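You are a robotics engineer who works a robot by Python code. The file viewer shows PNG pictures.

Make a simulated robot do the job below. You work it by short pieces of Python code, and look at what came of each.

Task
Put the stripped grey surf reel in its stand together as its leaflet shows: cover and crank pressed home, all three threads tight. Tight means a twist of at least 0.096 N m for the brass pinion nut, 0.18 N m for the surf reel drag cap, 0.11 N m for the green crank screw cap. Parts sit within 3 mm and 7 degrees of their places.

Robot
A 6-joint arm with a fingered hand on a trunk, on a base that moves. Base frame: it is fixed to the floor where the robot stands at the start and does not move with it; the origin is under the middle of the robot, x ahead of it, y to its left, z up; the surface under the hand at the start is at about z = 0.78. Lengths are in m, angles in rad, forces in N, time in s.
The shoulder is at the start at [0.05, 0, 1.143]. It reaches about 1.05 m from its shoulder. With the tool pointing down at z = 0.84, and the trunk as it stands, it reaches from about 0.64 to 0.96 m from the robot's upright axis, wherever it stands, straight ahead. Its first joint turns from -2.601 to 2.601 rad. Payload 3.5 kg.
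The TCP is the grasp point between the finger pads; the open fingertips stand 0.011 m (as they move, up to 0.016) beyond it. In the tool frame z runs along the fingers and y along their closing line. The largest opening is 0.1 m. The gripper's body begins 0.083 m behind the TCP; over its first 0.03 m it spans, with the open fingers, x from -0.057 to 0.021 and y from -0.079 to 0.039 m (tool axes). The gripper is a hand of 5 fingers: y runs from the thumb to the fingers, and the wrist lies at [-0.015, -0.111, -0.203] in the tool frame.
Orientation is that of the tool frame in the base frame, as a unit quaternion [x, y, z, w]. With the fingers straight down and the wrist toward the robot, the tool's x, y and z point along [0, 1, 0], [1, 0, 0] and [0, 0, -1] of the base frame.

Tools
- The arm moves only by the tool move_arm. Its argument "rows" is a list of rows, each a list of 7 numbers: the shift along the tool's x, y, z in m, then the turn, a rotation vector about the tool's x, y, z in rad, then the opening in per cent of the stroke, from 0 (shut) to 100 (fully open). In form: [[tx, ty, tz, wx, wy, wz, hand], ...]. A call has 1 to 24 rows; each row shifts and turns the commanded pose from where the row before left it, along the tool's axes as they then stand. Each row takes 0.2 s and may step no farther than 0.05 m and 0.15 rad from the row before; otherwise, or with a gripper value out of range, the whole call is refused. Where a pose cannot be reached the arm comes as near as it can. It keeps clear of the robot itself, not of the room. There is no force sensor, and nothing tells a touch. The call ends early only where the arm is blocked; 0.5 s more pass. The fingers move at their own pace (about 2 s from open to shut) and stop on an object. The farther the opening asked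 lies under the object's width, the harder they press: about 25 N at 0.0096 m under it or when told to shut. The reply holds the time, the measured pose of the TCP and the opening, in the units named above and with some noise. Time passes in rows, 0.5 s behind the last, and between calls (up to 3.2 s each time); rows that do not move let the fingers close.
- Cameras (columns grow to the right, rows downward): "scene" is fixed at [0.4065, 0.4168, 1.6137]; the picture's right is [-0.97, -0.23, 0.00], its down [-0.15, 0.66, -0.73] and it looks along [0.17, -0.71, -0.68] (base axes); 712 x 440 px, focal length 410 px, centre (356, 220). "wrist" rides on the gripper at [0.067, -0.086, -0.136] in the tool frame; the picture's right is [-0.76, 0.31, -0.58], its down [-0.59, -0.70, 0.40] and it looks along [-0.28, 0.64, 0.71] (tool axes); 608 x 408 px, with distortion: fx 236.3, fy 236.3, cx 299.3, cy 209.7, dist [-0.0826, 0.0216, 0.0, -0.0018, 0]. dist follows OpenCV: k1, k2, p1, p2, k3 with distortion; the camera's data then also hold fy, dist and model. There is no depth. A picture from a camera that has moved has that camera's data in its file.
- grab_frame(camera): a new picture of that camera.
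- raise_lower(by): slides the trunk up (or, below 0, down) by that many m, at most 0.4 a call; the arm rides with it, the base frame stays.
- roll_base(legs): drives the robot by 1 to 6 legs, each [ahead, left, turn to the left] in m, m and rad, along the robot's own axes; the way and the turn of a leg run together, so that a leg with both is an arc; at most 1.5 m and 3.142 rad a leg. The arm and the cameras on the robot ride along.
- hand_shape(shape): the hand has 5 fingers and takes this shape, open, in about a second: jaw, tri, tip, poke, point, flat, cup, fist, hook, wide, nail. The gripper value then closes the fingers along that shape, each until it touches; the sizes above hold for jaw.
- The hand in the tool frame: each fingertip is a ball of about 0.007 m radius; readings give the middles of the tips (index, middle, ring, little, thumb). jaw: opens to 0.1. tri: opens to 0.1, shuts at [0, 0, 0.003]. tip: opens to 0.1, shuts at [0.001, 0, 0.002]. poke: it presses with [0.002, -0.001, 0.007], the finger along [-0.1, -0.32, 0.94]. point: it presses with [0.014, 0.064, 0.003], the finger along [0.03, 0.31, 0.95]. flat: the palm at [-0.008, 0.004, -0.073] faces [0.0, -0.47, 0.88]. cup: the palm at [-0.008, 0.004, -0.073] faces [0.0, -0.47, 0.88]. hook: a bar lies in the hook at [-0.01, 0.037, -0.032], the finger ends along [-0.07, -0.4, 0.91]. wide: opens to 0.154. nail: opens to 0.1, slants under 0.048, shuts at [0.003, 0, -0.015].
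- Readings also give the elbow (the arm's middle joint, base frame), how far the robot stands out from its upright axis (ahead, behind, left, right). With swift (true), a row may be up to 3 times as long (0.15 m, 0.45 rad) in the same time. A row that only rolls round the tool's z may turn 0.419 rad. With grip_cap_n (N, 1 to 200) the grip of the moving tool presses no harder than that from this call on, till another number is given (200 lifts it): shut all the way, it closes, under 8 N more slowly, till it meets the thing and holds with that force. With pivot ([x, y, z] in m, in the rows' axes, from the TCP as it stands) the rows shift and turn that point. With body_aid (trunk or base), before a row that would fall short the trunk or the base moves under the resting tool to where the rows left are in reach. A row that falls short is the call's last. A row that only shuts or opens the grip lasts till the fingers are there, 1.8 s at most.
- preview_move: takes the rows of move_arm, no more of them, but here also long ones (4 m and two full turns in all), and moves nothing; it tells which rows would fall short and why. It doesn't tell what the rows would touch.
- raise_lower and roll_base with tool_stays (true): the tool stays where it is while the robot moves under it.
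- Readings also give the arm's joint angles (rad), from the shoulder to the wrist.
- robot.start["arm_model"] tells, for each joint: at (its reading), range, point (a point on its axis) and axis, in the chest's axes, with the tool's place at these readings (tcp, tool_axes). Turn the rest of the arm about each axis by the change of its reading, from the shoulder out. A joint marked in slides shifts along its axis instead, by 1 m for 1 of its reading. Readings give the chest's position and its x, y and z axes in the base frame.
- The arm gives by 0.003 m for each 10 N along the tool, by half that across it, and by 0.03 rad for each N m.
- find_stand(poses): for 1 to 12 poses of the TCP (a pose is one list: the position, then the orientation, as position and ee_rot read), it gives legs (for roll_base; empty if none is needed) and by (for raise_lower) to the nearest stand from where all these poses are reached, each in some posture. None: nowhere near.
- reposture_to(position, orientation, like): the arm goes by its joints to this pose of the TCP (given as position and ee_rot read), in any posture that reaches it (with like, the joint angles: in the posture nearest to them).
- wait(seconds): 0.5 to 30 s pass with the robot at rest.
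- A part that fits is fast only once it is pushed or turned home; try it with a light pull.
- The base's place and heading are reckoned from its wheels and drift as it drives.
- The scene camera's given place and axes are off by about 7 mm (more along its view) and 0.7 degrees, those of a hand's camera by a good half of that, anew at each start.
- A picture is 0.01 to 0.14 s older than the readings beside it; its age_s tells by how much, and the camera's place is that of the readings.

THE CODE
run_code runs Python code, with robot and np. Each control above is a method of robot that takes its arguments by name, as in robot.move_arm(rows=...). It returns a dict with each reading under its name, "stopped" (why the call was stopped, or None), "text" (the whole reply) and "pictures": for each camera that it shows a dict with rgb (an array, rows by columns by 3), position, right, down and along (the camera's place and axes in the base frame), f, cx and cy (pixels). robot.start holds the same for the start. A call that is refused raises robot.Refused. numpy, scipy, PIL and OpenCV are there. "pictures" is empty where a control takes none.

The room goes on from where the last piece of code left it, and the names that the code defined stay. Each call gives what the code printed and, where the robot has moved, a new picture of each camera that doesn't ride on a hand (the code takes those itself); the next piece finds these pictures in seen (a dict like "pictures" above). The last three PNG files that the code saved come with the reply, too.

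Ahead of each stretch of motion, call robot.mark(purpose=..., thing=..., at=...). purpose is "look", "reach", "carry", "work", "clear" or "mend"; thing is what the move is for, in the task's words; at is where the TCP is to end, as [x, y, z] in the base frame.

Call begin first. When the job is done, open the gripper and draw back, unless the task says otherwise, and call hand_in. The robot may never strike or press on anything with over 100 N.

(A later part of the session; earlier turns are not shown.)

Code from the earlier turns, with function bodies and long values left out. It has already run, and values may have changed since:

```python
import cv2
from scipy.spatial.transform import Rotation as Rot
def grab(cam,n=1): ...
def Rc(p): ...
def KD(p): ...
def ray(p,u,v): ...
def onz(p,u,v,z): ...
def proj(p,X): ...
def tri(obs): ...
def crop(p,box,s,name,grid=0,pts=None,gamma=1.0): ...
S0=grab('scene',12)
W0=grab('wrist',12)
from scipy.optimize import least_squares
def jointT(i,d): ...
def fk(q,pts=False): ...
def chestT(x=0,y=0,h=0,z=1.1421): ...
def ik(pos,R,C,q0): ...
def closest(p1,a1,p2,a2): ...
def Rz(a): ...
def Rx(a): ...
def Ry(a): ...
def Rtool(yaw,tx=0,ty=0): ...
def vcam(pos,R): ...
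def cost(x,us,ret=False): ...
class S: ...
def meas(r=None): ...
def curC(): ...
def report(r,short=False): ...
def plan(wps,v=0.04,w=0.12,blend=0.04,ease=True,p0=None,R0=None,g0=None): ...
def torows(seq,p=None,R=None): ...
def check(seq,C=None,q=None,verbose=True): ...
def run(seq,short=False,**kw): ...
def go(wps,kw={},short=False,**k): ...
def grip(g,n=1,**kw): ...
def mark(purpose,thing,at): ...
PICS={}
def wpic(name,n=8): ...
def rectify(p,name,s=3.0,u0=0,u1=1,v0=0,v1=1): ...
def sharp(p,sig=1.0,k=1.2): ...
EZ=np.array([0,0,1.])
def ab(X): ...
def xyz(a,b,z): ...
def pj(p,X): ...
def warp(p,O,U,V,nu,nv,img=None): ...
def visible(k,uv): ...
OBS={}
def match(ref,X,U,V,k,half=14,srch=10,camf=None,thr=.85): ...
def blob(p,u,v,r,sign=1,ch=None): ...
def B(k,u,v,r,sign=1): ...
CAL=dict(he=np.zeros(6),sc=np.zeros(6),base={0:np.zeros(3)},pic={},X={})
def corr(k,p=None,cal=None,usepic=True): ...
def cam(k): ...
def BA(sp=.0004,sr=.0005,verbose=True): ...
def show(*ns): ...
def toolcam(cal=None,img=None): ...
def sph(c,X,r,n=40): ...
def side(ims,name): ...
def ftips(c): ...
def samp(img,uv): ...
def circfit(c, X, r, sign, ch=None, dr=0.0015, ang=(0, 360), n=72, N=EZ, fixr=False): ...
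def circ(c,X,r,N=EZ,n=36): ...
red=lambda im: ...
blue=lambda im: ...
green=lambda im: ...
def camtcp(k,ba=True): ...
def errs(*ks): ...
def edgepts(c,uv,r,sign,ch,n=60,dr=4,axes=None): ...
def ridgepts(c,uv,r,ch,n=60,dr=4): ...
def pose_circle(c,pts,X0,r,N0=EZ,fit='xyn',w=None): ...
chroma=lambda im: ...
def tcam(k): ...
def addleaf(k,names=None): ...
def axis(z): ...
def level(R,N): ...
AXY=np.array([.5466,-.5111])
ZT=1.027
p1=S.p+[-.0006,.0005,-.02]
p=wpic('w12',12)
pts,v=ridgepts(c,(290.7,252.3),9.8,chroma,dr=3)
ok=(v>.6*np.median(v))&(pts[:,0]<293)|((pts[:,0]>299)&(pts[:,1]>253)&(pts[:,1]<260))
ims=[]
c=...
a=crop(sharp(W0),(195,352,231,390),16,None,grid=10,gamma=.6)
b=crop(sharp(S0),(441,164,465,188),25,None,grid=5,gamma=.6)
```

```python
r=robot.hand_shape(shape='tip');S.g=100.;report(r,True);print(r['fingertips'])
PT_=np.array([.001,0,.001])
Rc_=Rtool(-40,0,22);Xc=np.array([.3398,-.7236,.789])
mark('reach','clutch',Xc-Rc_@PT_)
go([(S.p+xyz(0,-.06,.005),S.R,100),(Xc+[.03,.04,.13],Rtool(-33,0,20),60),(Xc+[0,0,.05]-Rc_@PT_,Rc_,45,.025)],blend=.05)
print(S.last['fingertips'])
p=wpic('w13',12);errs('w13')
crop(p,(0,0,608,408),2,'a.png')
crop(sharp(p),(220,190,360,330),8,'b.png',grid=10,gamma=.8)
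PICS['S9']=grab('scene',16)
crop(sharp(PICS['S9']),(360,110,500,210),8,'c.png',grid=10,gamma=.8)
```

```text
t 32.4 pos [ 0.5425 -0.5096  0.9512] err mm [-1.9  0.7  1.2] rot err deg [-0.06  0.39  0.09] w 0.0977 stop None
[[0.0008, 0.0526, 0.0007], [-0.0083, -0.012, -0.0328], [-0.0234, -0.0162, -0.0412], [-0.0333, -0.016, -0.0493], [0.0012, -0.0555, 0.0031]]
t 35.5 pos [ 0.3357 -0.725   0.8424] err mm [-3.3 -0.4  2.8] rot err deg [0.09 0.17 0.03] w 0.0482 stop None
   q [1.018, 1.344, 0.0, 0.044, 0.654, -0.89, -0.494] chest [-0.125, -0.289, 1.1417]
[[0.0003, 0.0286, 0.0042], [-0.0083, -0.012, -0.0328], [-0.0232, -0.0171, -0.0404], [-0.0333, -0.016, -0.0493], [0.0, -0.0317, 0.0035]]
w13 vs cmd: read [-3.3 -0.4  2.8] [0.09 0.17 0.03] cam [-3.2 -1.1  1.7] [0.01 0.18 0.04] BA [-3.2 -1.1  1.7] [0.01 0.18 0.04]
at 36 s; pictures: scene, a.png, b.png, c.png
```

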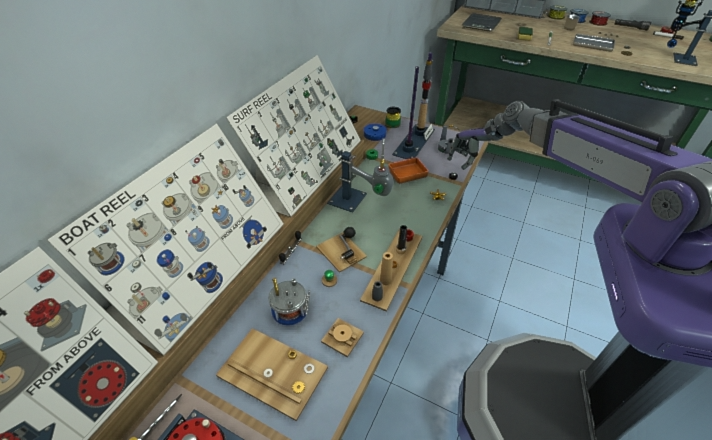

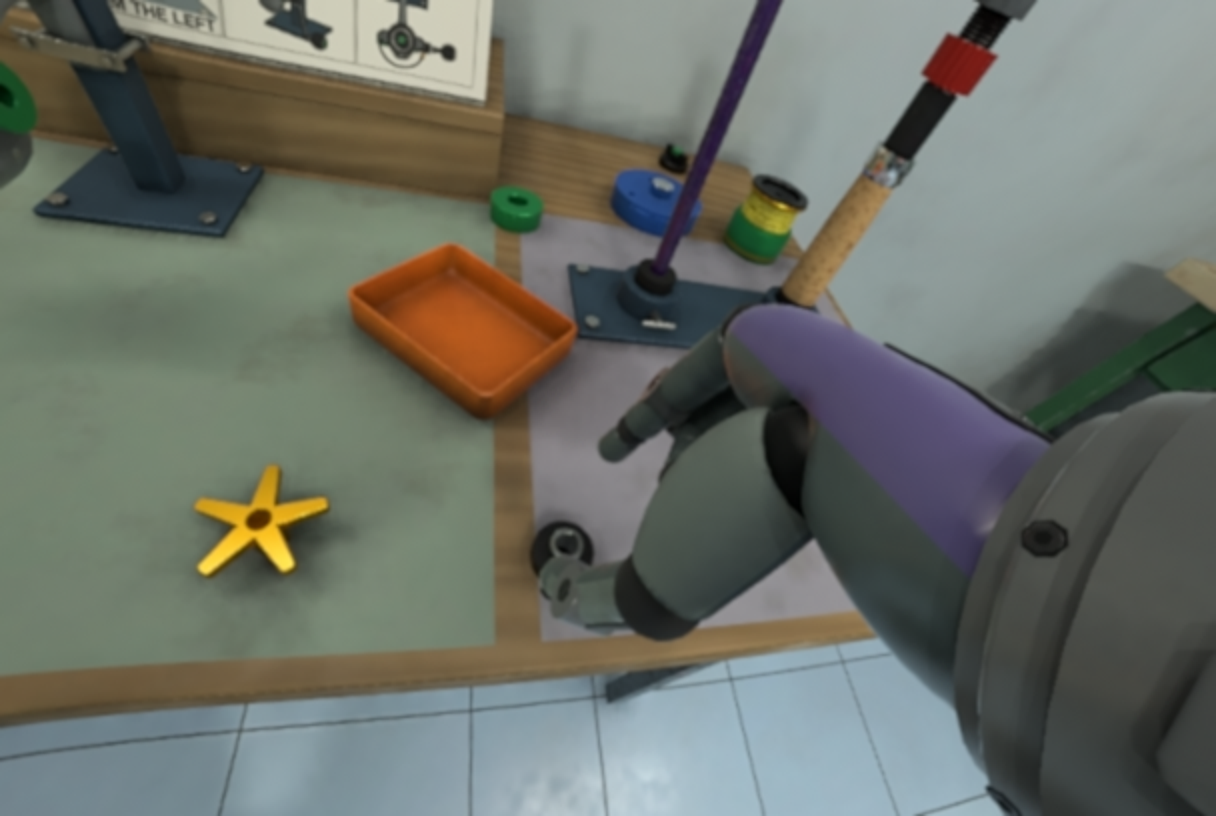

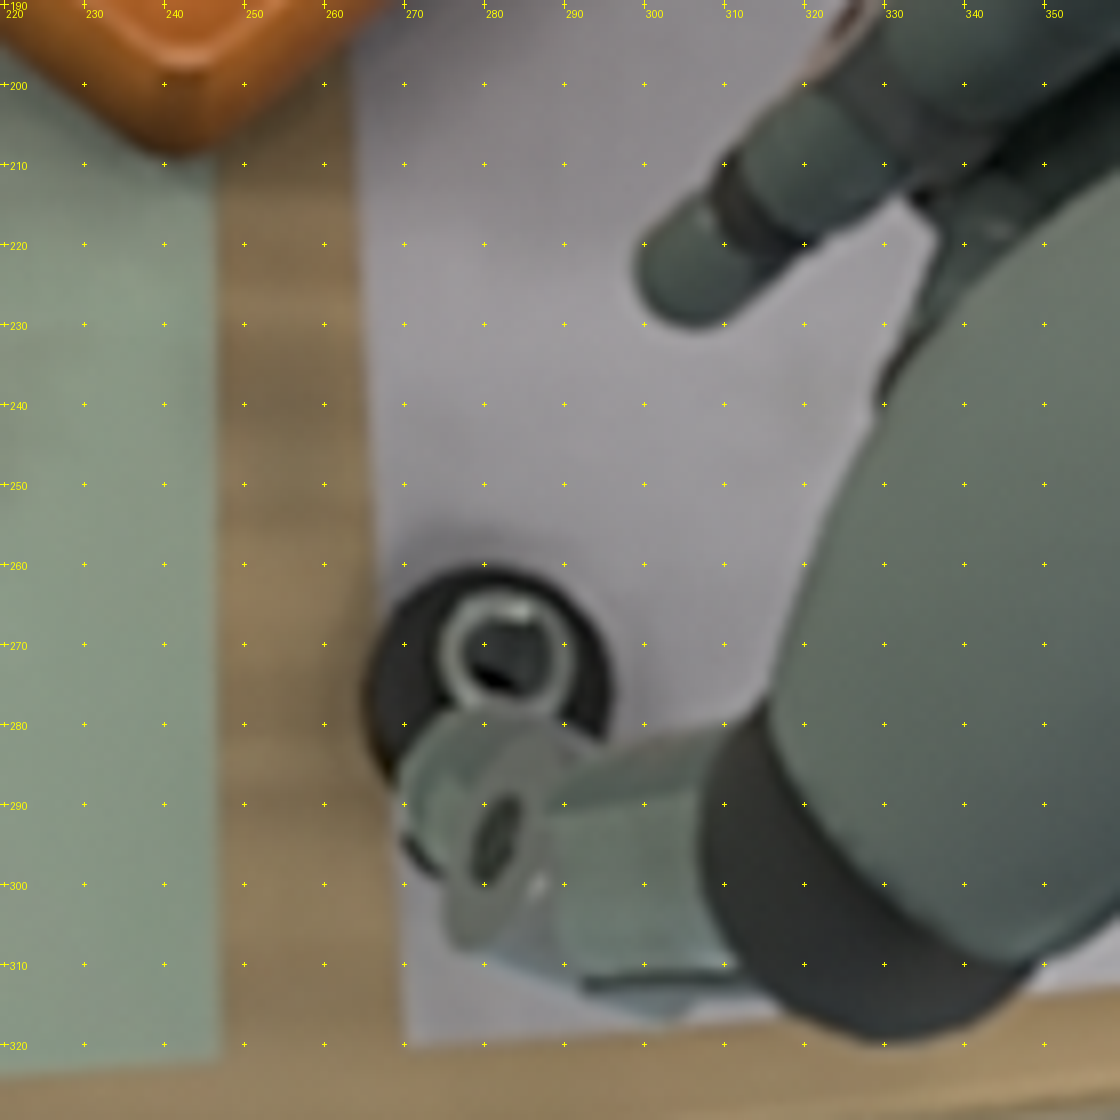

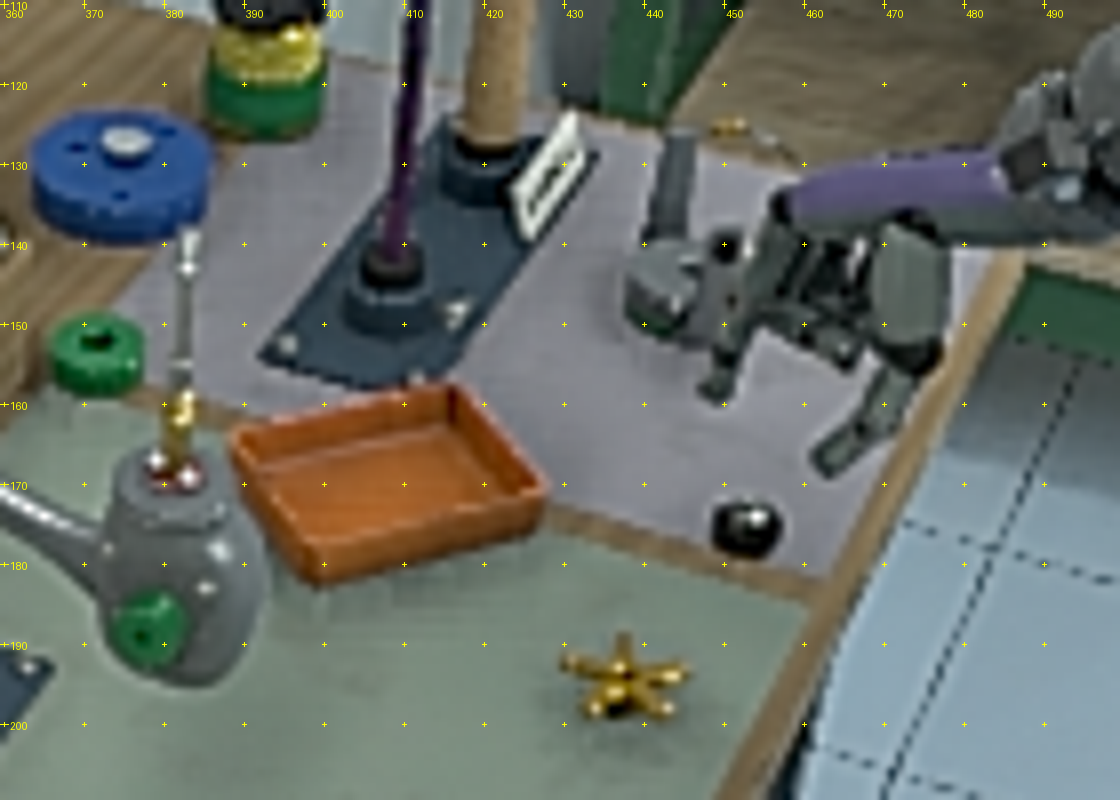

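```python
def fused(k):
    p=PICS[k];a,Ra=camtcp(k,False);return (a+p['tcp'])/2,Rot.from_matrix([Ra,p['Rt']]).mean().as_matrix()
ks=['w3','w4','w5','w8','w9','w10','w11','w12','w13']
def fitD(ks,verbose=True):
    c0=np.mean([PICS[k]['cp'] for k in ks],0)
    def f(x):
        Q=Rot.from_rotvec(x[3:]).as_matrix();o=[]
        for k in ks:
            p=PICS[k];a,R=fused(k);o.append(np.r_[(a-(Q@(p['cp']-c0)+c0+x[:3]))/.0006,Rot.from_matrix(R@(Q@p['cR']).T).as_rotvec()/.002])
        return np.array(o).ravel()
    s=least_squares(f,np.zeros(6))
    if verbose:
        print(s.x[:3]*1e3,np.degrees(s.x[3:]))
        for k,r in zip(ks,s.fun.reshape(-1,6)): print(k,(r[:3]*.6).round(1),np.degrees(r[3:]*.002).round(2))
    Q=Rot.from_rotvec(s.x[3:]).as_matrix();return Q,c0+s.x[:3]-Q@c0
Dq,Dt=fitD(ks)
print(addleaf('w13'))
OBS['scFL']['w13']=B('w13',29,99.3,6);OBS['scFR']['w13']=B('w13',104,108.5,5.5);OBS['star']['w13']=B('w13',129,259,8,-1)
OBS['clutch']={'w0':np.array([214.1,371.5]),'S':np.array([452.9,173.0]),'w13':np.array([282.9,271.7])}
BA(.0007,.0015);show('clutch','star','scFL','scFR','shafttop','housing');errs('w13')
c=cam('w13');X=CAL['X']['clutch']
print(circfit(c,X,.008,-1,ang=(-110,110)),circfit(c,X,.0052,1,ang=(-180,180)))
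for dz in(.003,.005): print(circfit(c,X-[0,0,dz],.014,1,ang=(-120,50)))
P=np.r_[circ(c,X,.008),circ(c,X-[0,0,.004],.014),circ(c,np.r_[X[:2],.781],.014)]
crop(sharp(PICS['w13']),(255,250,305,300),16,'a.png',pts=P,gamma=.5)
```

```text
[-1.1376  0.2202  0.4075] [-0.0548  0.3213 -0.0006]
w3 [0.6 0.3 0.3] [ 0.02 -0.04 -0.2 ]
w4 [-0.4 -0.4  0.6] [-0.18  0.1  -0.05]
w5 [1.7 1.1 0.4] [-0.07 -0.25  0.04]
w8 [-0.1  0.2 -0. ] [-0.2   0.04 -0.04]
w9 [ 0.9 -1.  -1.1] [-0.04 -0.02  0.23]
w10 [-0.   0.2 -1. ] [0.01 0.06 0.12]
w11 [-0.4  0.   0.3] [0.   0.21 0.11]
w12 [-0.7  0.4  0.4] [0.02 0.05 0.11]
w13 [-1.6 -0.9  0.2] [ 0.1  -0.15  0.04]
3
he mm [-1.66  3.79 -5.48] deg [0.28 0.21 0.02] sd [0.47 0.59 1.15] [0.12 0.1  0.08]
sc mm [-0.5 -9.  14.3] [-0.66  0.2  -0.07] base {0: array([ 0.0008, -0.0013,  0.0012])} extra [ 0.3 -0.5 -0.5 -0.3  0.6  0.6  0.1 -0.2]
S 128 rms 0.12 mean [ 0.   -0.01] [0. 0. 0.] [0. 0. 0.]
w0 69 rms 0.09 mean [0. 0.] [-0.3  -0.3   0.14] [-0.06 -0.   -0.04]
w1 78 rms 0.05 mean [-0. -0.] [ 0.3   0.29 -0.29] [-0.02 -0.01  0.02]
w10 40 rms 0.07 mean [0. 0.] [-0.13  0.07  0.95] [-0.02 -0.01  0.05]
w12 38 rms 0.05 mean [0. 0.] [ 0.41 -0.63 -0.49] [-0.04  0.04  0.01]
w13 7 rms 0.18 mean [-0.01  0.02] [-0.13  0.29  0.39] [-0.02 -0.02  0.07]
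w2 78 rms 0.05 mean [-0.  0.] [ 0.31 -0.16 -1.32] [ 0.05  0.05 -0.  ]
w3 56 rms 0.07 mean [ 0. -0.] [-0.14 -0.25  0.73] [ 0.03 -0.09 -0.08]
w4 46 rms 0.05 mean [ 0. -0.] [0.02 0.47 0.05] [0.02 0.05 0.03]
w5 18 rms 0.04 mean [0. 0.] [ 0.13 -0.39 -0.07] [-0.01 -0.03 -0.02]
w9 44 rms 0.07 mean [-0.  0.] [-0.5   0.67 -0.09] [ 0.02  0.01 -0.01]
clutch [ 0.3391 -0.7238  0.7938] ab [ 0.5041 -0.6203] sd [0.9 1.1 1.9] {'w0': (0.1, 0.0), 'S': (0.3, 0.2), 'w13': (-0.1, -0.1)}
star [ 0.3803 -0.6036  0.7957] ab [ 0.5151 -0.4937] sd [0.8 0.8 1.5] {'w0': (-0.1, -0.0), 'S': (0.3, 0.2), 'w13': (0.0, -0.1)}
scFL [ 0.6272 -0.4896  0.7925] ab [ 0.727  -0.3233] sd [1.  0.8 1.4] {'w3': (-0.3, -0.1), 'S': (0.7, -1.4), 'w9': (0.1, -0.2), 'w10': (0.2, -0.0), 'w12': (0.2, -0.1), 'w13': (-0.1, 0.4)}
scFR [ 0.6097 -0.5677  0.7859] ab [ 0.7289 -0.4033] sd [1.  0.8 1.4] {'w3': (-0.1, 0.1), 'w2': (0.1, 0.1), 'S': (-0.5, -0.2), 'w0': (-0.0, -0.1), 'w1': (0.2, 0.2), 'w13': (-0.4, 0.1)}
shafttop [ 0.5465 -0.5108  1.0271] ab [ 0.6539 -0.3634] sd [0.7 0.7 1.2] {'w3': (-0.1, 0.1), 'S': (-0.2, -0.0), 'w0': (-0.3, 0.2), 'w10': (0.2, -0.1)}
housing [ 0.5466 -0.511   0.927 ] ab [ 0.654  -0.3636] sd [0.8 0.7 1.4] {'w3': (0.2, 0.0), 'S': (-0.2, -0.3), 'w0': (0.4, -0.1), 'w9': (-0.3, 0.1), 'w10': (-0.2, 0.1)}
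w13 vs cmd: read [-3.3 -0.4  2.8] [0.09 0.17 0.03] cam [-3.2 -1.1  1.7] [0.01 0.18 0.04] BA [-3.2 -0.8  2.1] [-0.01  0.16  0.11]
(array([ 0.3392, -0.724 ,  0.7938]), np.float64(0.007691100649558049), np.float64(0.00021746105980301726)) (array([ 0.3389, -0.7239,  0.7938]), np.float64(0.004974263723836432), np.float64(0.00021403930031217128))
(array([ 0.3382, -0.7227,  0.7908]), np.float64(0.013887959943556464), np.float64(0.0001735216006654893))
(array([ 0.339 , -0.7234,  0.7888]), np.float64(0.013991424212549598), np.float64(0.00019042939937255726))
at 36 s; pictures: a.png
```

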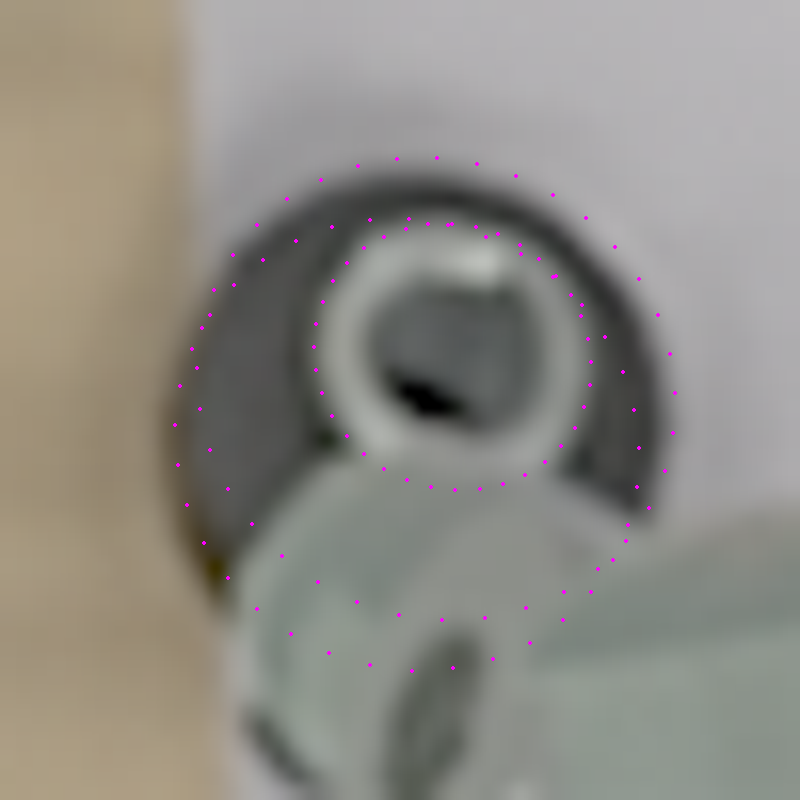

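```python
del OBS['scFL']['w13'];CAL['X'].pop('scFL');BA(.0007,.0015,False);show('clutch','scFL','shafttop')
S.p=Dq@S.p+Dt;S.R=Dq@S.R
for k,p in PICS.items():
    if k in ks: p['cp']=Dq@p['cp']+Dt;p['cR']=Dq@p['cR']
errs('w13')
off=camtcp('w13')[0]-PICS['w13']['cp']
Xc=np.r_[CAL['X']['clutch'][:2],.7852];PT_=np.array([.0003,-.0008,.0038])
go([(Xc-Rc_@PT_-off+[0,0,.012],Rc_,42),(Xc-Rc_@PT_-off,Rc_,42,.008)],v=.02,blend=0)
print(S.last['fingertips'])
p=wpic('w14',8);errs('w14')
crop(sharp(p),(255,205,345,315),9,'a.png',grid=10,gamma=.6)
```

```text
clutch [ 0.339  -0.7235  0.7944] ab [ 0.504 -0.62 ] sd [0.9 1.1 1.9] {'w0': (0.1, -0.0), 'S': (0.2, 0.1), 'w13': (-0.0, -0.0)}
scFL [ 0.629  -0.49    0.7863] ab [ 0.7289 -0.3233] sd [1.  0.8 1.6] {'w3': (0.1, -0.1), 'S': (0.0, -0.1), 'w9': (-0.1, -0.1), 'w10': (0.0, 0.1), 'w12': (-0.1, 0.1)}
shafttop [ 0.5465 -0.5109  1.027 ] ab [ 0.6539 -0.3635] sd [0.7 0.7 1.2] {'w3': (-0.1, 0.0), 'S': (-0.2, -0.0), 'w0': (-0.3, 0.2), 'w10': (0.2, -0.1)}
w13 vs cmd: read [-1.6 -0.5  0.8] [ 0.14 -0.16  0.03] cam [-1.6 -1.2 -0.4] [ 0.06 -0.14  0.04] BA [-1.4 -0.8  0.3] [ 0.09 -0.2   0.08]
t 36.9 pos [ 0.3364 -0.7243  0.7912] err mm [-3.6  0.2  2.9] rot err deg [0.19 0.21 0.05] w 0.0412 stop None
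   q [1.012, 1.255, 0.0, 0.059, 0.7, -0.82, -0.562] chest [-0.1255, -0.2886, 1.142]
[[0.0008, 0.0275, 0.0044], [-0.0082, -0.0123, -0.0331], [-0.0232, -0.0171, -0.0404], [-0.0334, -0.0158, -0.0478], [0.0013, -0.0291, 0.0036]]
w14 vs cmd: read [-3.6  0.2  2.9] [0.19 0.21 0.05] cam [-3.6 -0.8  3.6] [0.18 0.27 0.02] BA [-3.6 -0.8  3.6] [0.18 0.27 0.02]
at 37 s; pictures: scene, a.png
```

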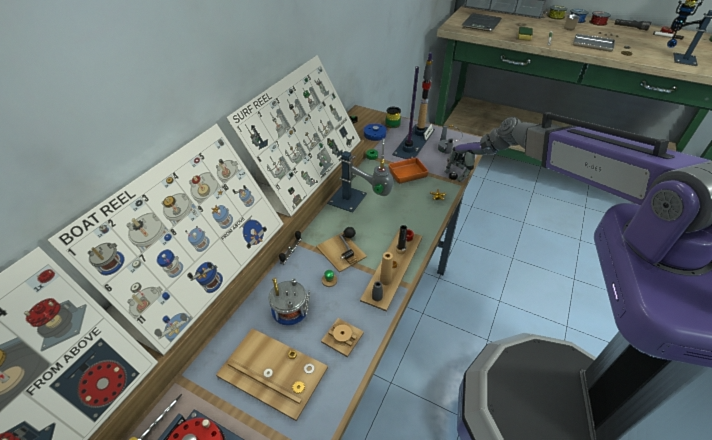

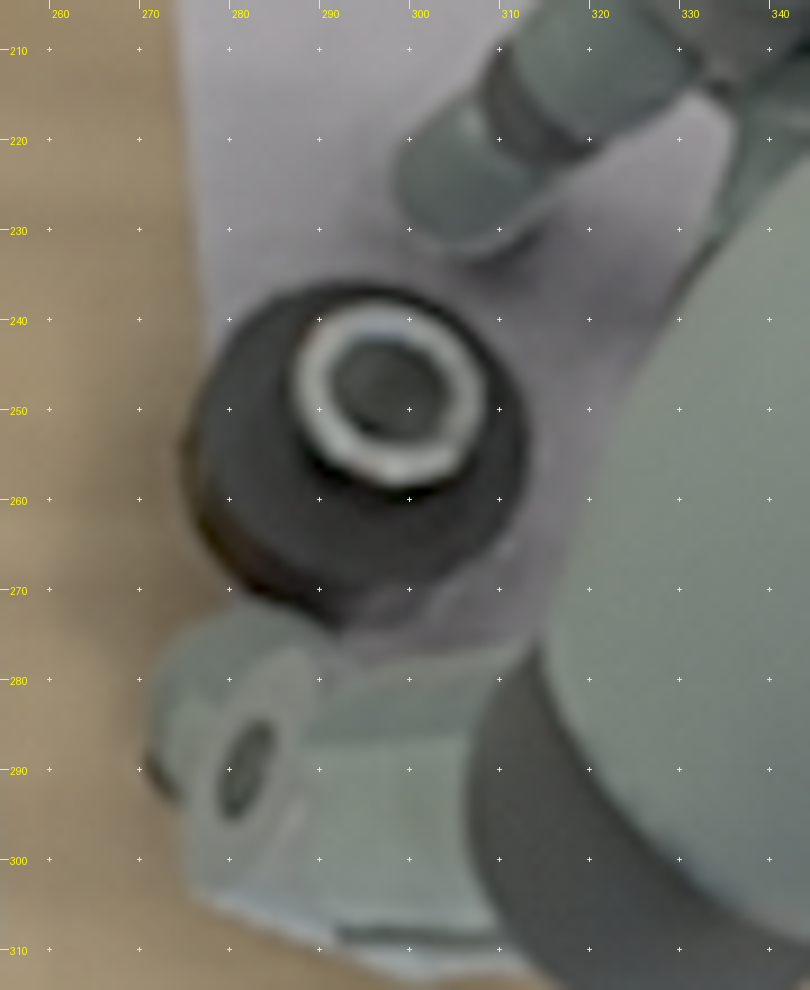

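```python
c=cam('w14');X,r,e=circfit(c,onz(c,298,248.2,.7944),.0078,-1);tp,Rt=camtcp('w14');print(X,r,e,'tool',Rt.T@(X-tp),'axis at ball level',Rt.T@(np.r_[X[:2],.7875]-tp))
print(circfit(c,X-[0,0,.005],.014,1,ang=(-150,20)))
```

```text
[ 0.3374 -0.724   0.7944] 0.007805166398270169 0.00020538970034093552 tool [ 0.0024 -0.     -0.0017] axis at ball level [-0.0002 -0.      0.0047]
(array([ 0.3369, -0.7235,  0.7894]), np.float64(0.014012528377711476), np.float64(0.0002488076219310544))
at 37 s; pictures: none, as the robot has not moved
```

```python
run([(S.p+[0,0,.001],S.R,42)]*0+[(S.p,S.R,0)],True,grip_cap_n=10)
print(S.last['fingertips'])
wpic('w15',8)
mark('carry','clutch',axis(.94))
go([(S.p+[0,0,.035],)],v=.01,ease=False)
print(S.last['fingertips'])
wpic('w16',8);errs('w15','w16')
side([crop(sharp(PICS[k]),(265,210,330,300),9,None,grid=10,gamma=.6) for k in('w15','w16')],'a.png')
```

```text
t 38.9 pos [ 0.3365 -0.7247  0.7928] err mm [-3.5 -0.2  4.5] rot err deg [0.24 0.36 0.08] w 0.0283 stop None
[[0.0, 0.016, 0.0025], [-0.0082, -0.0123, -0.0331], [-0.0232, -0.0171, -0.0404], [-0.0328, -0.0154, -0.0487], [0.0015, -0.0256, 0.0031]]
t 40.9 pos [ 0.3374 -0.7246  0.8226] err mm [-2.6 -0.1 -0.7] rot err deg [0.25 0.09 0.09] w 0.0287 stop None
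   q [1.011, 1.311, 0.0, 0.049, 0.668, -0.859, -0.515] chest [-0.1247, -0.2887, 1.1422]
[[0.0, 0.016, 0.0025], [-0.0079, -0.0151, -0.0441], [-0.0227, -0.0192, -0.0524], [-0.0324, -0.0164, -0.0603], [0.0008, -0.023, 0.003]]
w15 vs cmd: read [-3.5 -0.2  4.5] [0.24 0.36 0.08] cam [-3.5 -1.4  3.2] [0.22 0.45 0.02] BA [-3.5 -1.4  3.2] [0.22 0.45 0.02]
w16 vs cmd: read [-2.6 -0.1 -0.7] [0.25 0.09 0.09] cam [-3.  -0.7 -1.1] [0.08 0.19 0.01] BA [-3.  -0.7 -1.1] [0.08 0.19 0.01]
at 41 s; pictures: scene, a.png
```

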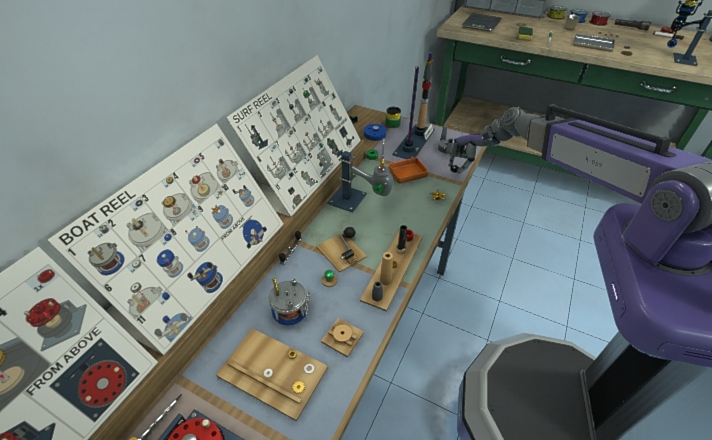

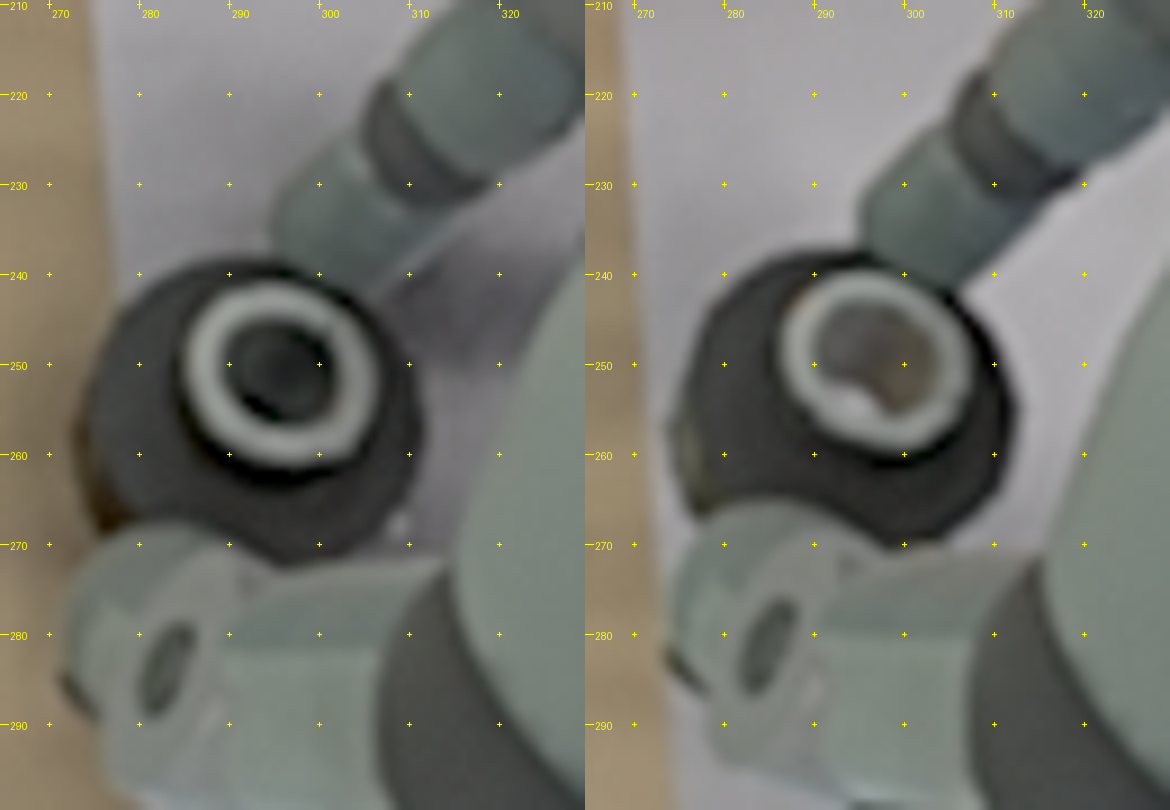

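```python
def ringpose(k,X0,r,sign,N0,ch=None,ang=(0,360),dr=.0012,fit='xyn',c=None):
    c=c or tcam(k);g=c['rgb'].mean(2) if ch is None else ch(c['rgb']);X=np.array(X0,float);N=np.array(N0,float);Nref=N.copy();Xref=X.copy()
    for it in range(3):
        e1=np.array([1.,0,0]);e1=e1-N*(e1@N);e1/=np.linalg.norm(e1);e2=np.cross(N,e1)
        t=np.radians(np.linspace(*ang,72,endpoint=False));D=np.cos(t)[:,None]*e1+np.sin(t)[:,None]*e2
        rs=r+np.linspace(-dr,dr,41);P=X+rs[None,:,None]*D[:,None,:];uv=pj(c,P.reshape(-1,3)).reshape(72,41,2)
        gr=cv2.GaussianBlur(np.gradient(samp(g,uv),axis=1),(9,1),2)*sign;i=gr.argmax(1);ok=(i>1)&(i<39)&(gr.max(1)>.3*np.median(gr.max(1)))
        pts=uv[np.arange(72),i][ok]
        X,N,r,e=pose_circle(c,pts,Xref,r,N0=Nref,fit=fit)
    return X,N,r,e,pts
def onplane(c,u,v,X0,N):
    d=ray(c,u,v);return c['position']+d*((X0-c['position'])@N)/(d@N)
UP=Rc_.T@EZ;c=tcam('w16');X0=onplane(c,297,249.3,np.array([.0028,-.003,-.002]),UP)
print(ringpose('w16',X0,.0078,-1,UP,fit='xynr')[:4],UP)
PC=np.array([.0002,-.0033,.0045]);Rw=Rtool(-14,0,22)
go([(S.p+[.02,.02,.13],Rtool(-32,0,22)),(axis(ZT+.055)+xyz(-.02,-.07,0)-Rw@PC,Rtool(-17,0,22)),(axis(ZT+.05)-Rw@PC,Rw),(axis(ZT+.018)-Rw@PC,Rw,None,.012)],blend=.05)
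print(S.last['fingertips'])
p=wpic('w17',12);errs('w17')
a=crop(sharp(p),(240,205,340,315),8,None,grid=10,gamma=.7)
PICS['S9']=grab('scene',16)
b=crop(sharp(PICS['S9']),(360,115,405,180),13,None,grid=10,gamma=.7);side([a,b],'a.png')
```

```text
(array([ 0.0029, -0.0016, -0.002 ]), array([ 0.3284,  0.0224, -0.9443]), np.float64(0.007770903418361591), np.float64(0.14453098328149652)) [ 0.3746  0.     -0.9272]
t 44.8 pos [ 0.5479 -0.5126  1.0485] err mm [-1.4  1.1 -0.6] rot err deg [ 0.02  0.08 -0.05] w 0.0212 stop None
   q [0.524, 1.724, 0.0, 0.096, 0.511, -1.185, -0.213] chest [-0.1234, -0.2879, 1.1424]
[[0.0001, 0.0148, 0.0026], [-0.0075, -0.0152, -0.0469], [-0.0237, -0.019, -0.0539], [-0.0323, -0.0176, -0.0601], [0.0019, -0.0238, 0.0032]]
w17 vs cmd: read [-1.4  1.1 -0.6] [ 0.02  0.08 -0.05] cam [-0.6  0.3 -1.3] [-0.02  0.02  0.04] BA [-0.6  0.3 -1.3] [-0.02  0.02  0.04]
at 45 s; pictures: scene, a.png
```

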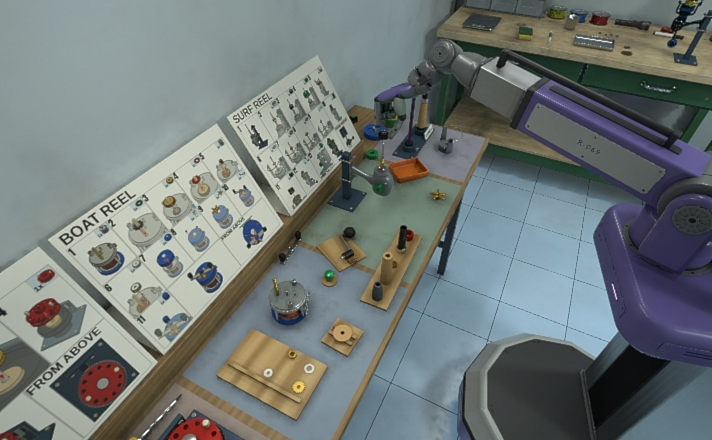

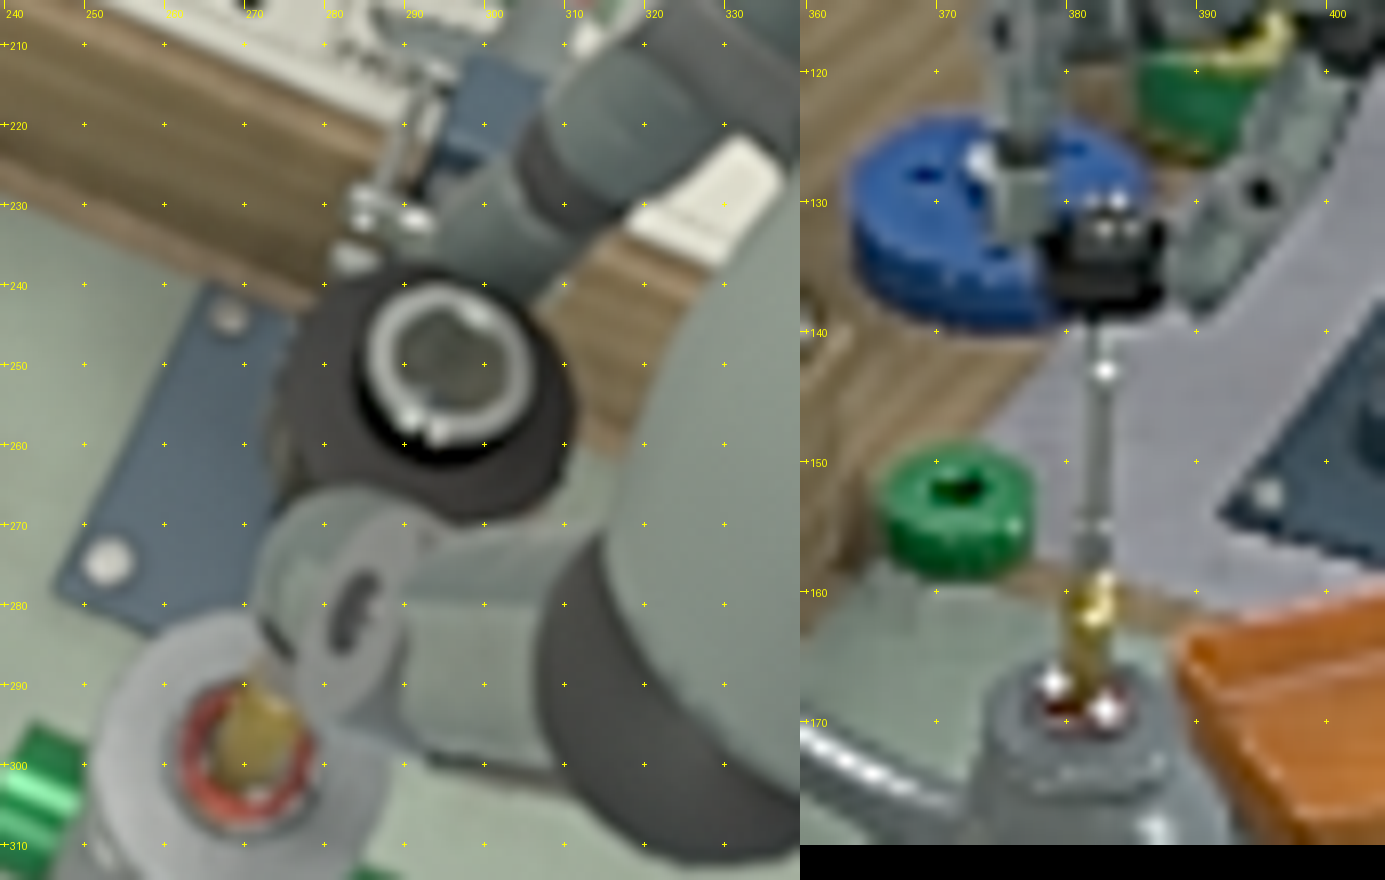

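```python
def loc(k,extra={},verbose=True,sp=.0007,sr=.0015):
    # pose of one picture against the fixed map
    n=addleaf(k);ob={nm:OBS[nm][k] for nm in OBS if k in OBS[nm] and nm in CAL['X']};ob.update(extra)
    for nm in list(OBS):
        if nm[0] in 'LM': OBS[nm].pop(k,None)
    X=np.array([CAL['X'][nm] for nm in ob]);uv=np.array(list(ob.values()));w=np.array([1/.12 if nm[0] in 'LM' else 1/.2 for nm in ob])[:,None]
    def f(x):
        CAL['pic'][k]=x;return np.r_[((pj(cam(k),X)-uv)*w).ravel(),x[:3]/sp,x[3:]/sr]
    s=least_squares(f,np.zeros(6),loss='soft_l1',f_scale=2,x_scale=.001);f(s.x);e=pj(cam(k),X)-uv
    if verbose: print('loc',k,len(ob),'rms',np.sqrt((e**2).mean()).round(2),(s.x[:3]*1e3).round(2),np.degrees(s.x[3:]).round(2),{nm:ee.round(1) for nm,ee in zip(ob,e) if nm[0] not in 'LM'})
def near(k,nm,r=5):
    u,v=pj(cam(k),CAL['X'][nm])[0];return B(k,u,v,r)
loc('w17',{'scFL':near('w17','scFL'),'scBL':near('w17','scBL',4)});errs('w17')
c=tcam('w17');UP=Rw.T@EZ
for z in(-.001,-.002,-.003):
    X0=onplane(c,295.5,250,np.array([.0028,-.003,z]),UP);X,N,r,e,_=ringpose('w17',X0,.0078,-1,UP,fit='xynr',ang=(60,330));print(X,N,r,e)
    X2,N2,r2,e2,pts=ringpose('w17',X-.0055*UP,.014,1,UP,fit='xyr',ang=(-20,200));print('  body',X2,r2,e2,(X-X2)/np.linalg.norm(X-X2))
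    tp,Rt=camtcp('w17');print('  world',tp+Rt@X,tp+Rt@X2,pj(cam('S'),[tp+Rt@X,tp+Rt@X2]))
crop(sharp(PICS['w17']),(265,225,325,285),14,'a.png',pts=np.r_[pts,_],gamma=.6)
```

```text
loc w17 48 rms 0.14 [-0.71 -1.83 -0.73] [ 0.1  -0.03  0.17] {'scFL': array([ 0. , -0.1]), 'scBL': array([-0.2,  0.2])}
w17 vs cmd: read [-1.4  1.1 -0.6] [ 0.02  0.08 -0.05] cam [-0.6  0.3 -1.3] [-0.02  0.02  0.04] BA [-1.1 -1.  -2. ] [ 0.08 -0.01  0.21]
[ 0.0033 -0.0021 -0.0008] [ 0.3874 -0.027  -0.9215] 0.0077803265172432245 0.18546604257568475
  body [ 0.0013 -0.0018  0.0043] 0.014399022260025407 0.3881362380220099 [ 0.3623 -0.0388 -0.9312]
  world [ 0.5469 -0.5115  1.0491] [ 0.5471 -0.5115  1.0436] [[383.2452 131.1294]
 [383.051  132.9861]]
[ 0.0037 -0.0026 -0.0016] [ 0.3937 -0.0292 -0.9188] 0.007757531873811495 0.1908123552928024
  body [ 0.0017 -0.0024  0.0035] 0.014296580661057363 0.4473207239825347 [ 0.3651 -0.0376 -0.9302]
  world [ 0.5463 -0.5113  1.05  ] [ 0.5466 -0.5113  1.0445] [[383.4509 130.8801]
 [383.2607 132.7368]]
[ 0.0041 -0.0031 -0.0025] [ 0.4007 -0.0124 -0.9161] 0.007745324451621238 0.21671709807267536
  body [ 0.0021 -0.003   0.0026] 0.01420555889570547 0.3729937189337869 [ 0.3695 -0.0263 -0.9289]
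  world [ 0.5459 -0.5111  1.0509] [ 0.546  -0.5111  1.0454] [[383.6443 130.6289]
 [383.4793 132.4893]]
at 45 s; pictures: a.png
```

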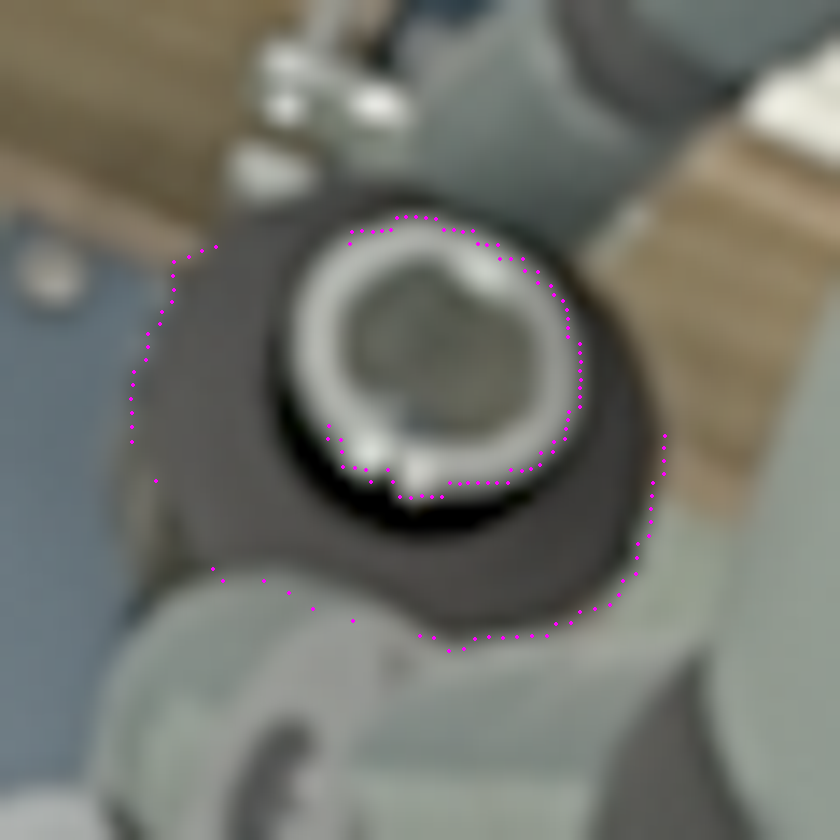

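```python
p0=S.p.copy()
go([(p0+[0,0,-.02],None,None,.008),(p0+[0,0,-.052],None,None,.016)],blend=0,ease=False)
def state(k,Xt,N=None):
    tp,Rt=camtcp(k);W=tp+Rt@Xt;print('part at',W,'off axis mm',((W[:2]-AXY)*1e3).round(1),'' if N is None else Rt@N);return W
p=wpic('w18',10);loc('w18',{'scFL':near('w18','scFL')});errs('w18');print(S.last['fingertips'])
c=tcam('w18');X,N,r,e,_=ringpose('w18',np.array([.0036,-.0025,-.0014]),.0078,-1,UP,fit='xyr',ang=(-90,150));print(X,r,e);state('w18',X)
a=crop(sharp(p),(240,195,350,305),8,'a.png',grid=10,gamma=.7,pts=_)
```

```text
t 46.2 pos [ 0.5477 -0.5121  0.9966] err mm [-1.6  1.6 -0.5] rot err deg [0.02 0.05 0.11] w 0.0212 stop None
   q [0.522, 1.637, 0.0, 0.091, 0.532, -1.108, -0.262] chest [-0.1234, -0.2879, 1.1425]
loc w18 42 rms 0.05 [-0.51  0.36  0.62] [ 0.   -0.06 -0.03] {'scFL': array([0.1, 0.1])}
w18 vs cmd: read [-1.6  1.6 -0.5] [0.02 0.05 0.11] cam [-0.6  0.  -1.4] [-0.06  0.06  0.1 ] BA [-0.9  0.4 -0.7] [-0.06 -0.    0.07]
[[0.0001, 0.0148, 0.0026], [-0.0075, -0.0152, -0.0469], [-0.0237, -0.019, -0.0539], [-0.0323, -0.0176, -0.0601], [0.0019, -0.0238, 0.0032]]
[ 0.0032 -0.0021 -0.0016] 0.008059178908772393 0.20595328223837334
part at [ 0.5469 -0.5106  0.999 ] off axis mm [0.3 0.5]
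at 46 s; pictures: scene, a.png
```

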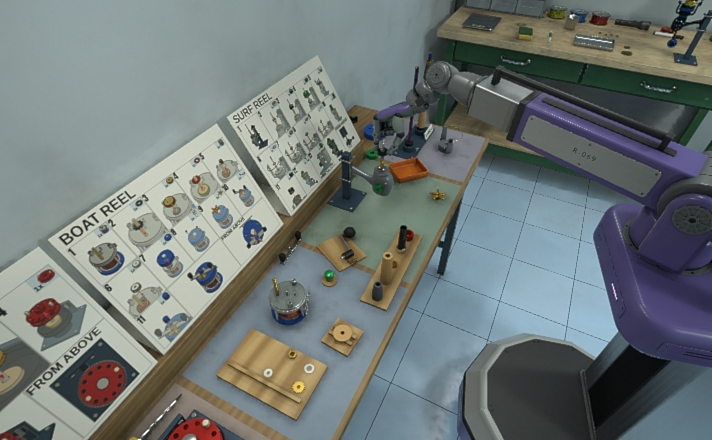

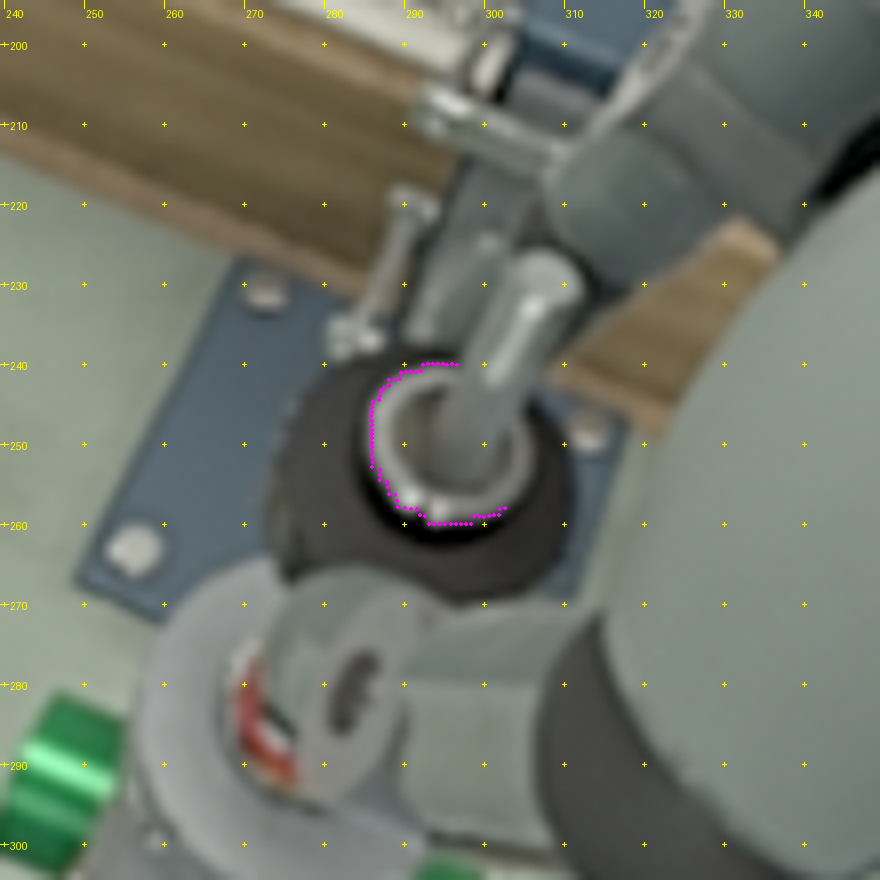

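```python
c=cam('w18')
P=np.r_[circ(c,axis(ZT),.0027,n=16),circ(c,axis(.999),.0027,n=16),circ(c,axis(.999),.0078,n=30),circ(c,axis(.999),.005,n=24)]
crop(sharp(PICS['w18']),(275,218,325,268),20,'a.png',pts=P,gamma=.7,grid=5)
print(pj(c,axis(ZT)))
```

```text
[[307.7315 230.1471]]
at 46 s; pictures: a.png
```

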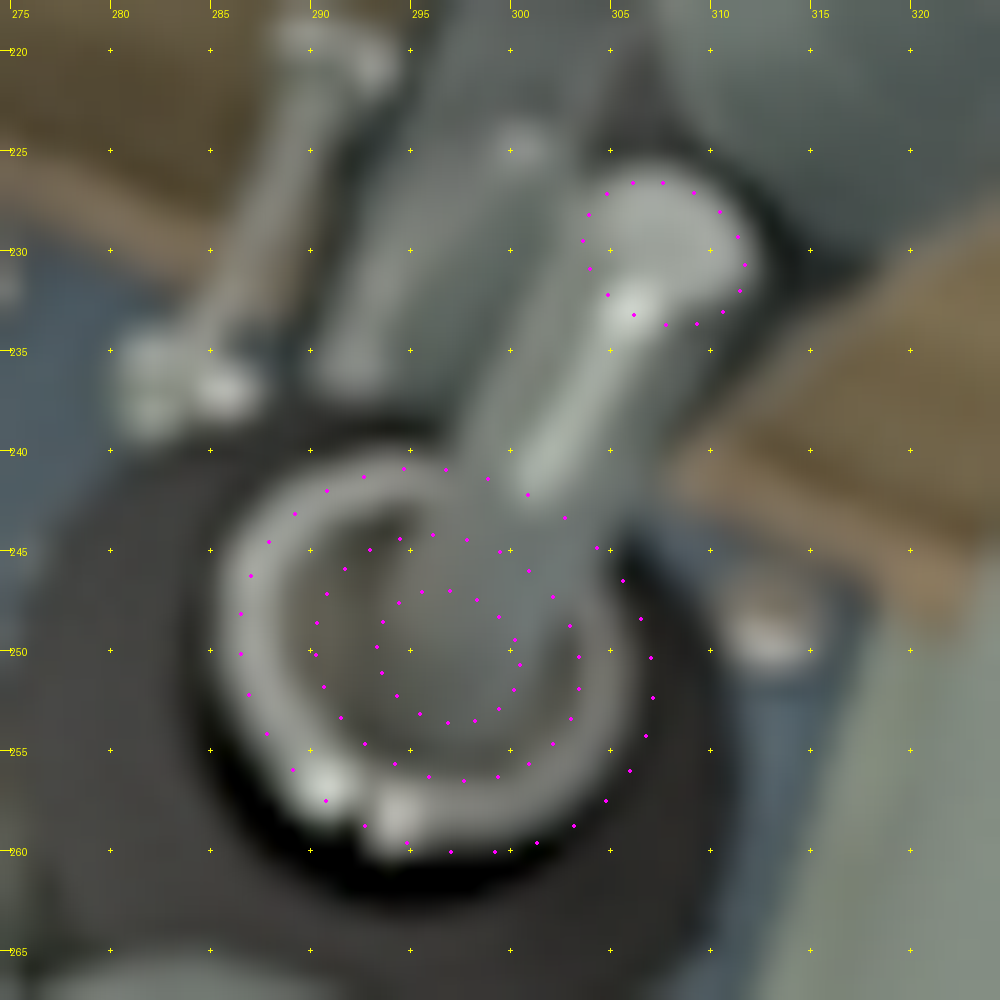

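```python
p0=S.p+[-.0004,-.0007,0]
go([(p0+[0,0,-.005],None,None,.005),(p0+[0,0,-.03],None,None,.006),(p0+[0,0,-.054],None,None,.008)],blend=0,ease=False)
p=wpic('w19',10);loc('w19',{'scFL':near('w19','scFL')});errs('w19');print(S.last['fingertips'])
c=tcam('w19');X,N,r,e,_=ringpose('w19',np.array([.0036,-.0025,-.0014]),.0078,-1,UP,fit='xyr',ang=(-90,150));print(X,r,e);state('w19',X)
a=crop(sharp(p),(240,185,350,305),7.5,None,grid=10,gamma=.7,pts=_)
PICS['S9']=grab('scene',16)
b=crop(sharp(PICS['S9']),(360,125,405,195),13,None,grid=10,gamma=.7);side([a,b],'a.png')
```

```text
t 48.5 pos [ 0.5473 -0.5158  0.9451] err mm [-1.6 -1.4  2. ] rot err deg [ 0.02  0.08 -0.05] w 0.0225 stop None
   q [0.527, 1.545, 0.0, 0.091, 0.56, -1.031, -0.321] chest [-0.1237, -0.2876, 1.1425]
loc w19 40 rms 0.06 [ 0.52  0.15 -0.93] [-0.03 -0.02 -0.06] {'scFL': array([-0.1,  0.2])}
w19 vs cmd: read [-1.6 -1.4  2. ] [ 0.02  0.08 -0.05] cam [-1.9 -1.   2.6] [-0.06  0.03  0.06] BA [-1.4 -1.1  1.8] [-0.09  0.   -0.  ]
[[0.0005, 0.0163, 0.0033], [-0.0075, -0.0152, -0.0469], [-0.0237, -0.019, -0.0539], [-0.0323, -0.0176, -0.0601], [0.003, -0.0227, 0.0027]]
[ 0.0044 -0.0018 -0.0011] 0.00767184659307239 0.22747087769426408
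part at [ 0.5467 -0.5114  0.9475] off axis mm [ 0.1 -0.3]
at 49 s; pictures: scene, a.png
```

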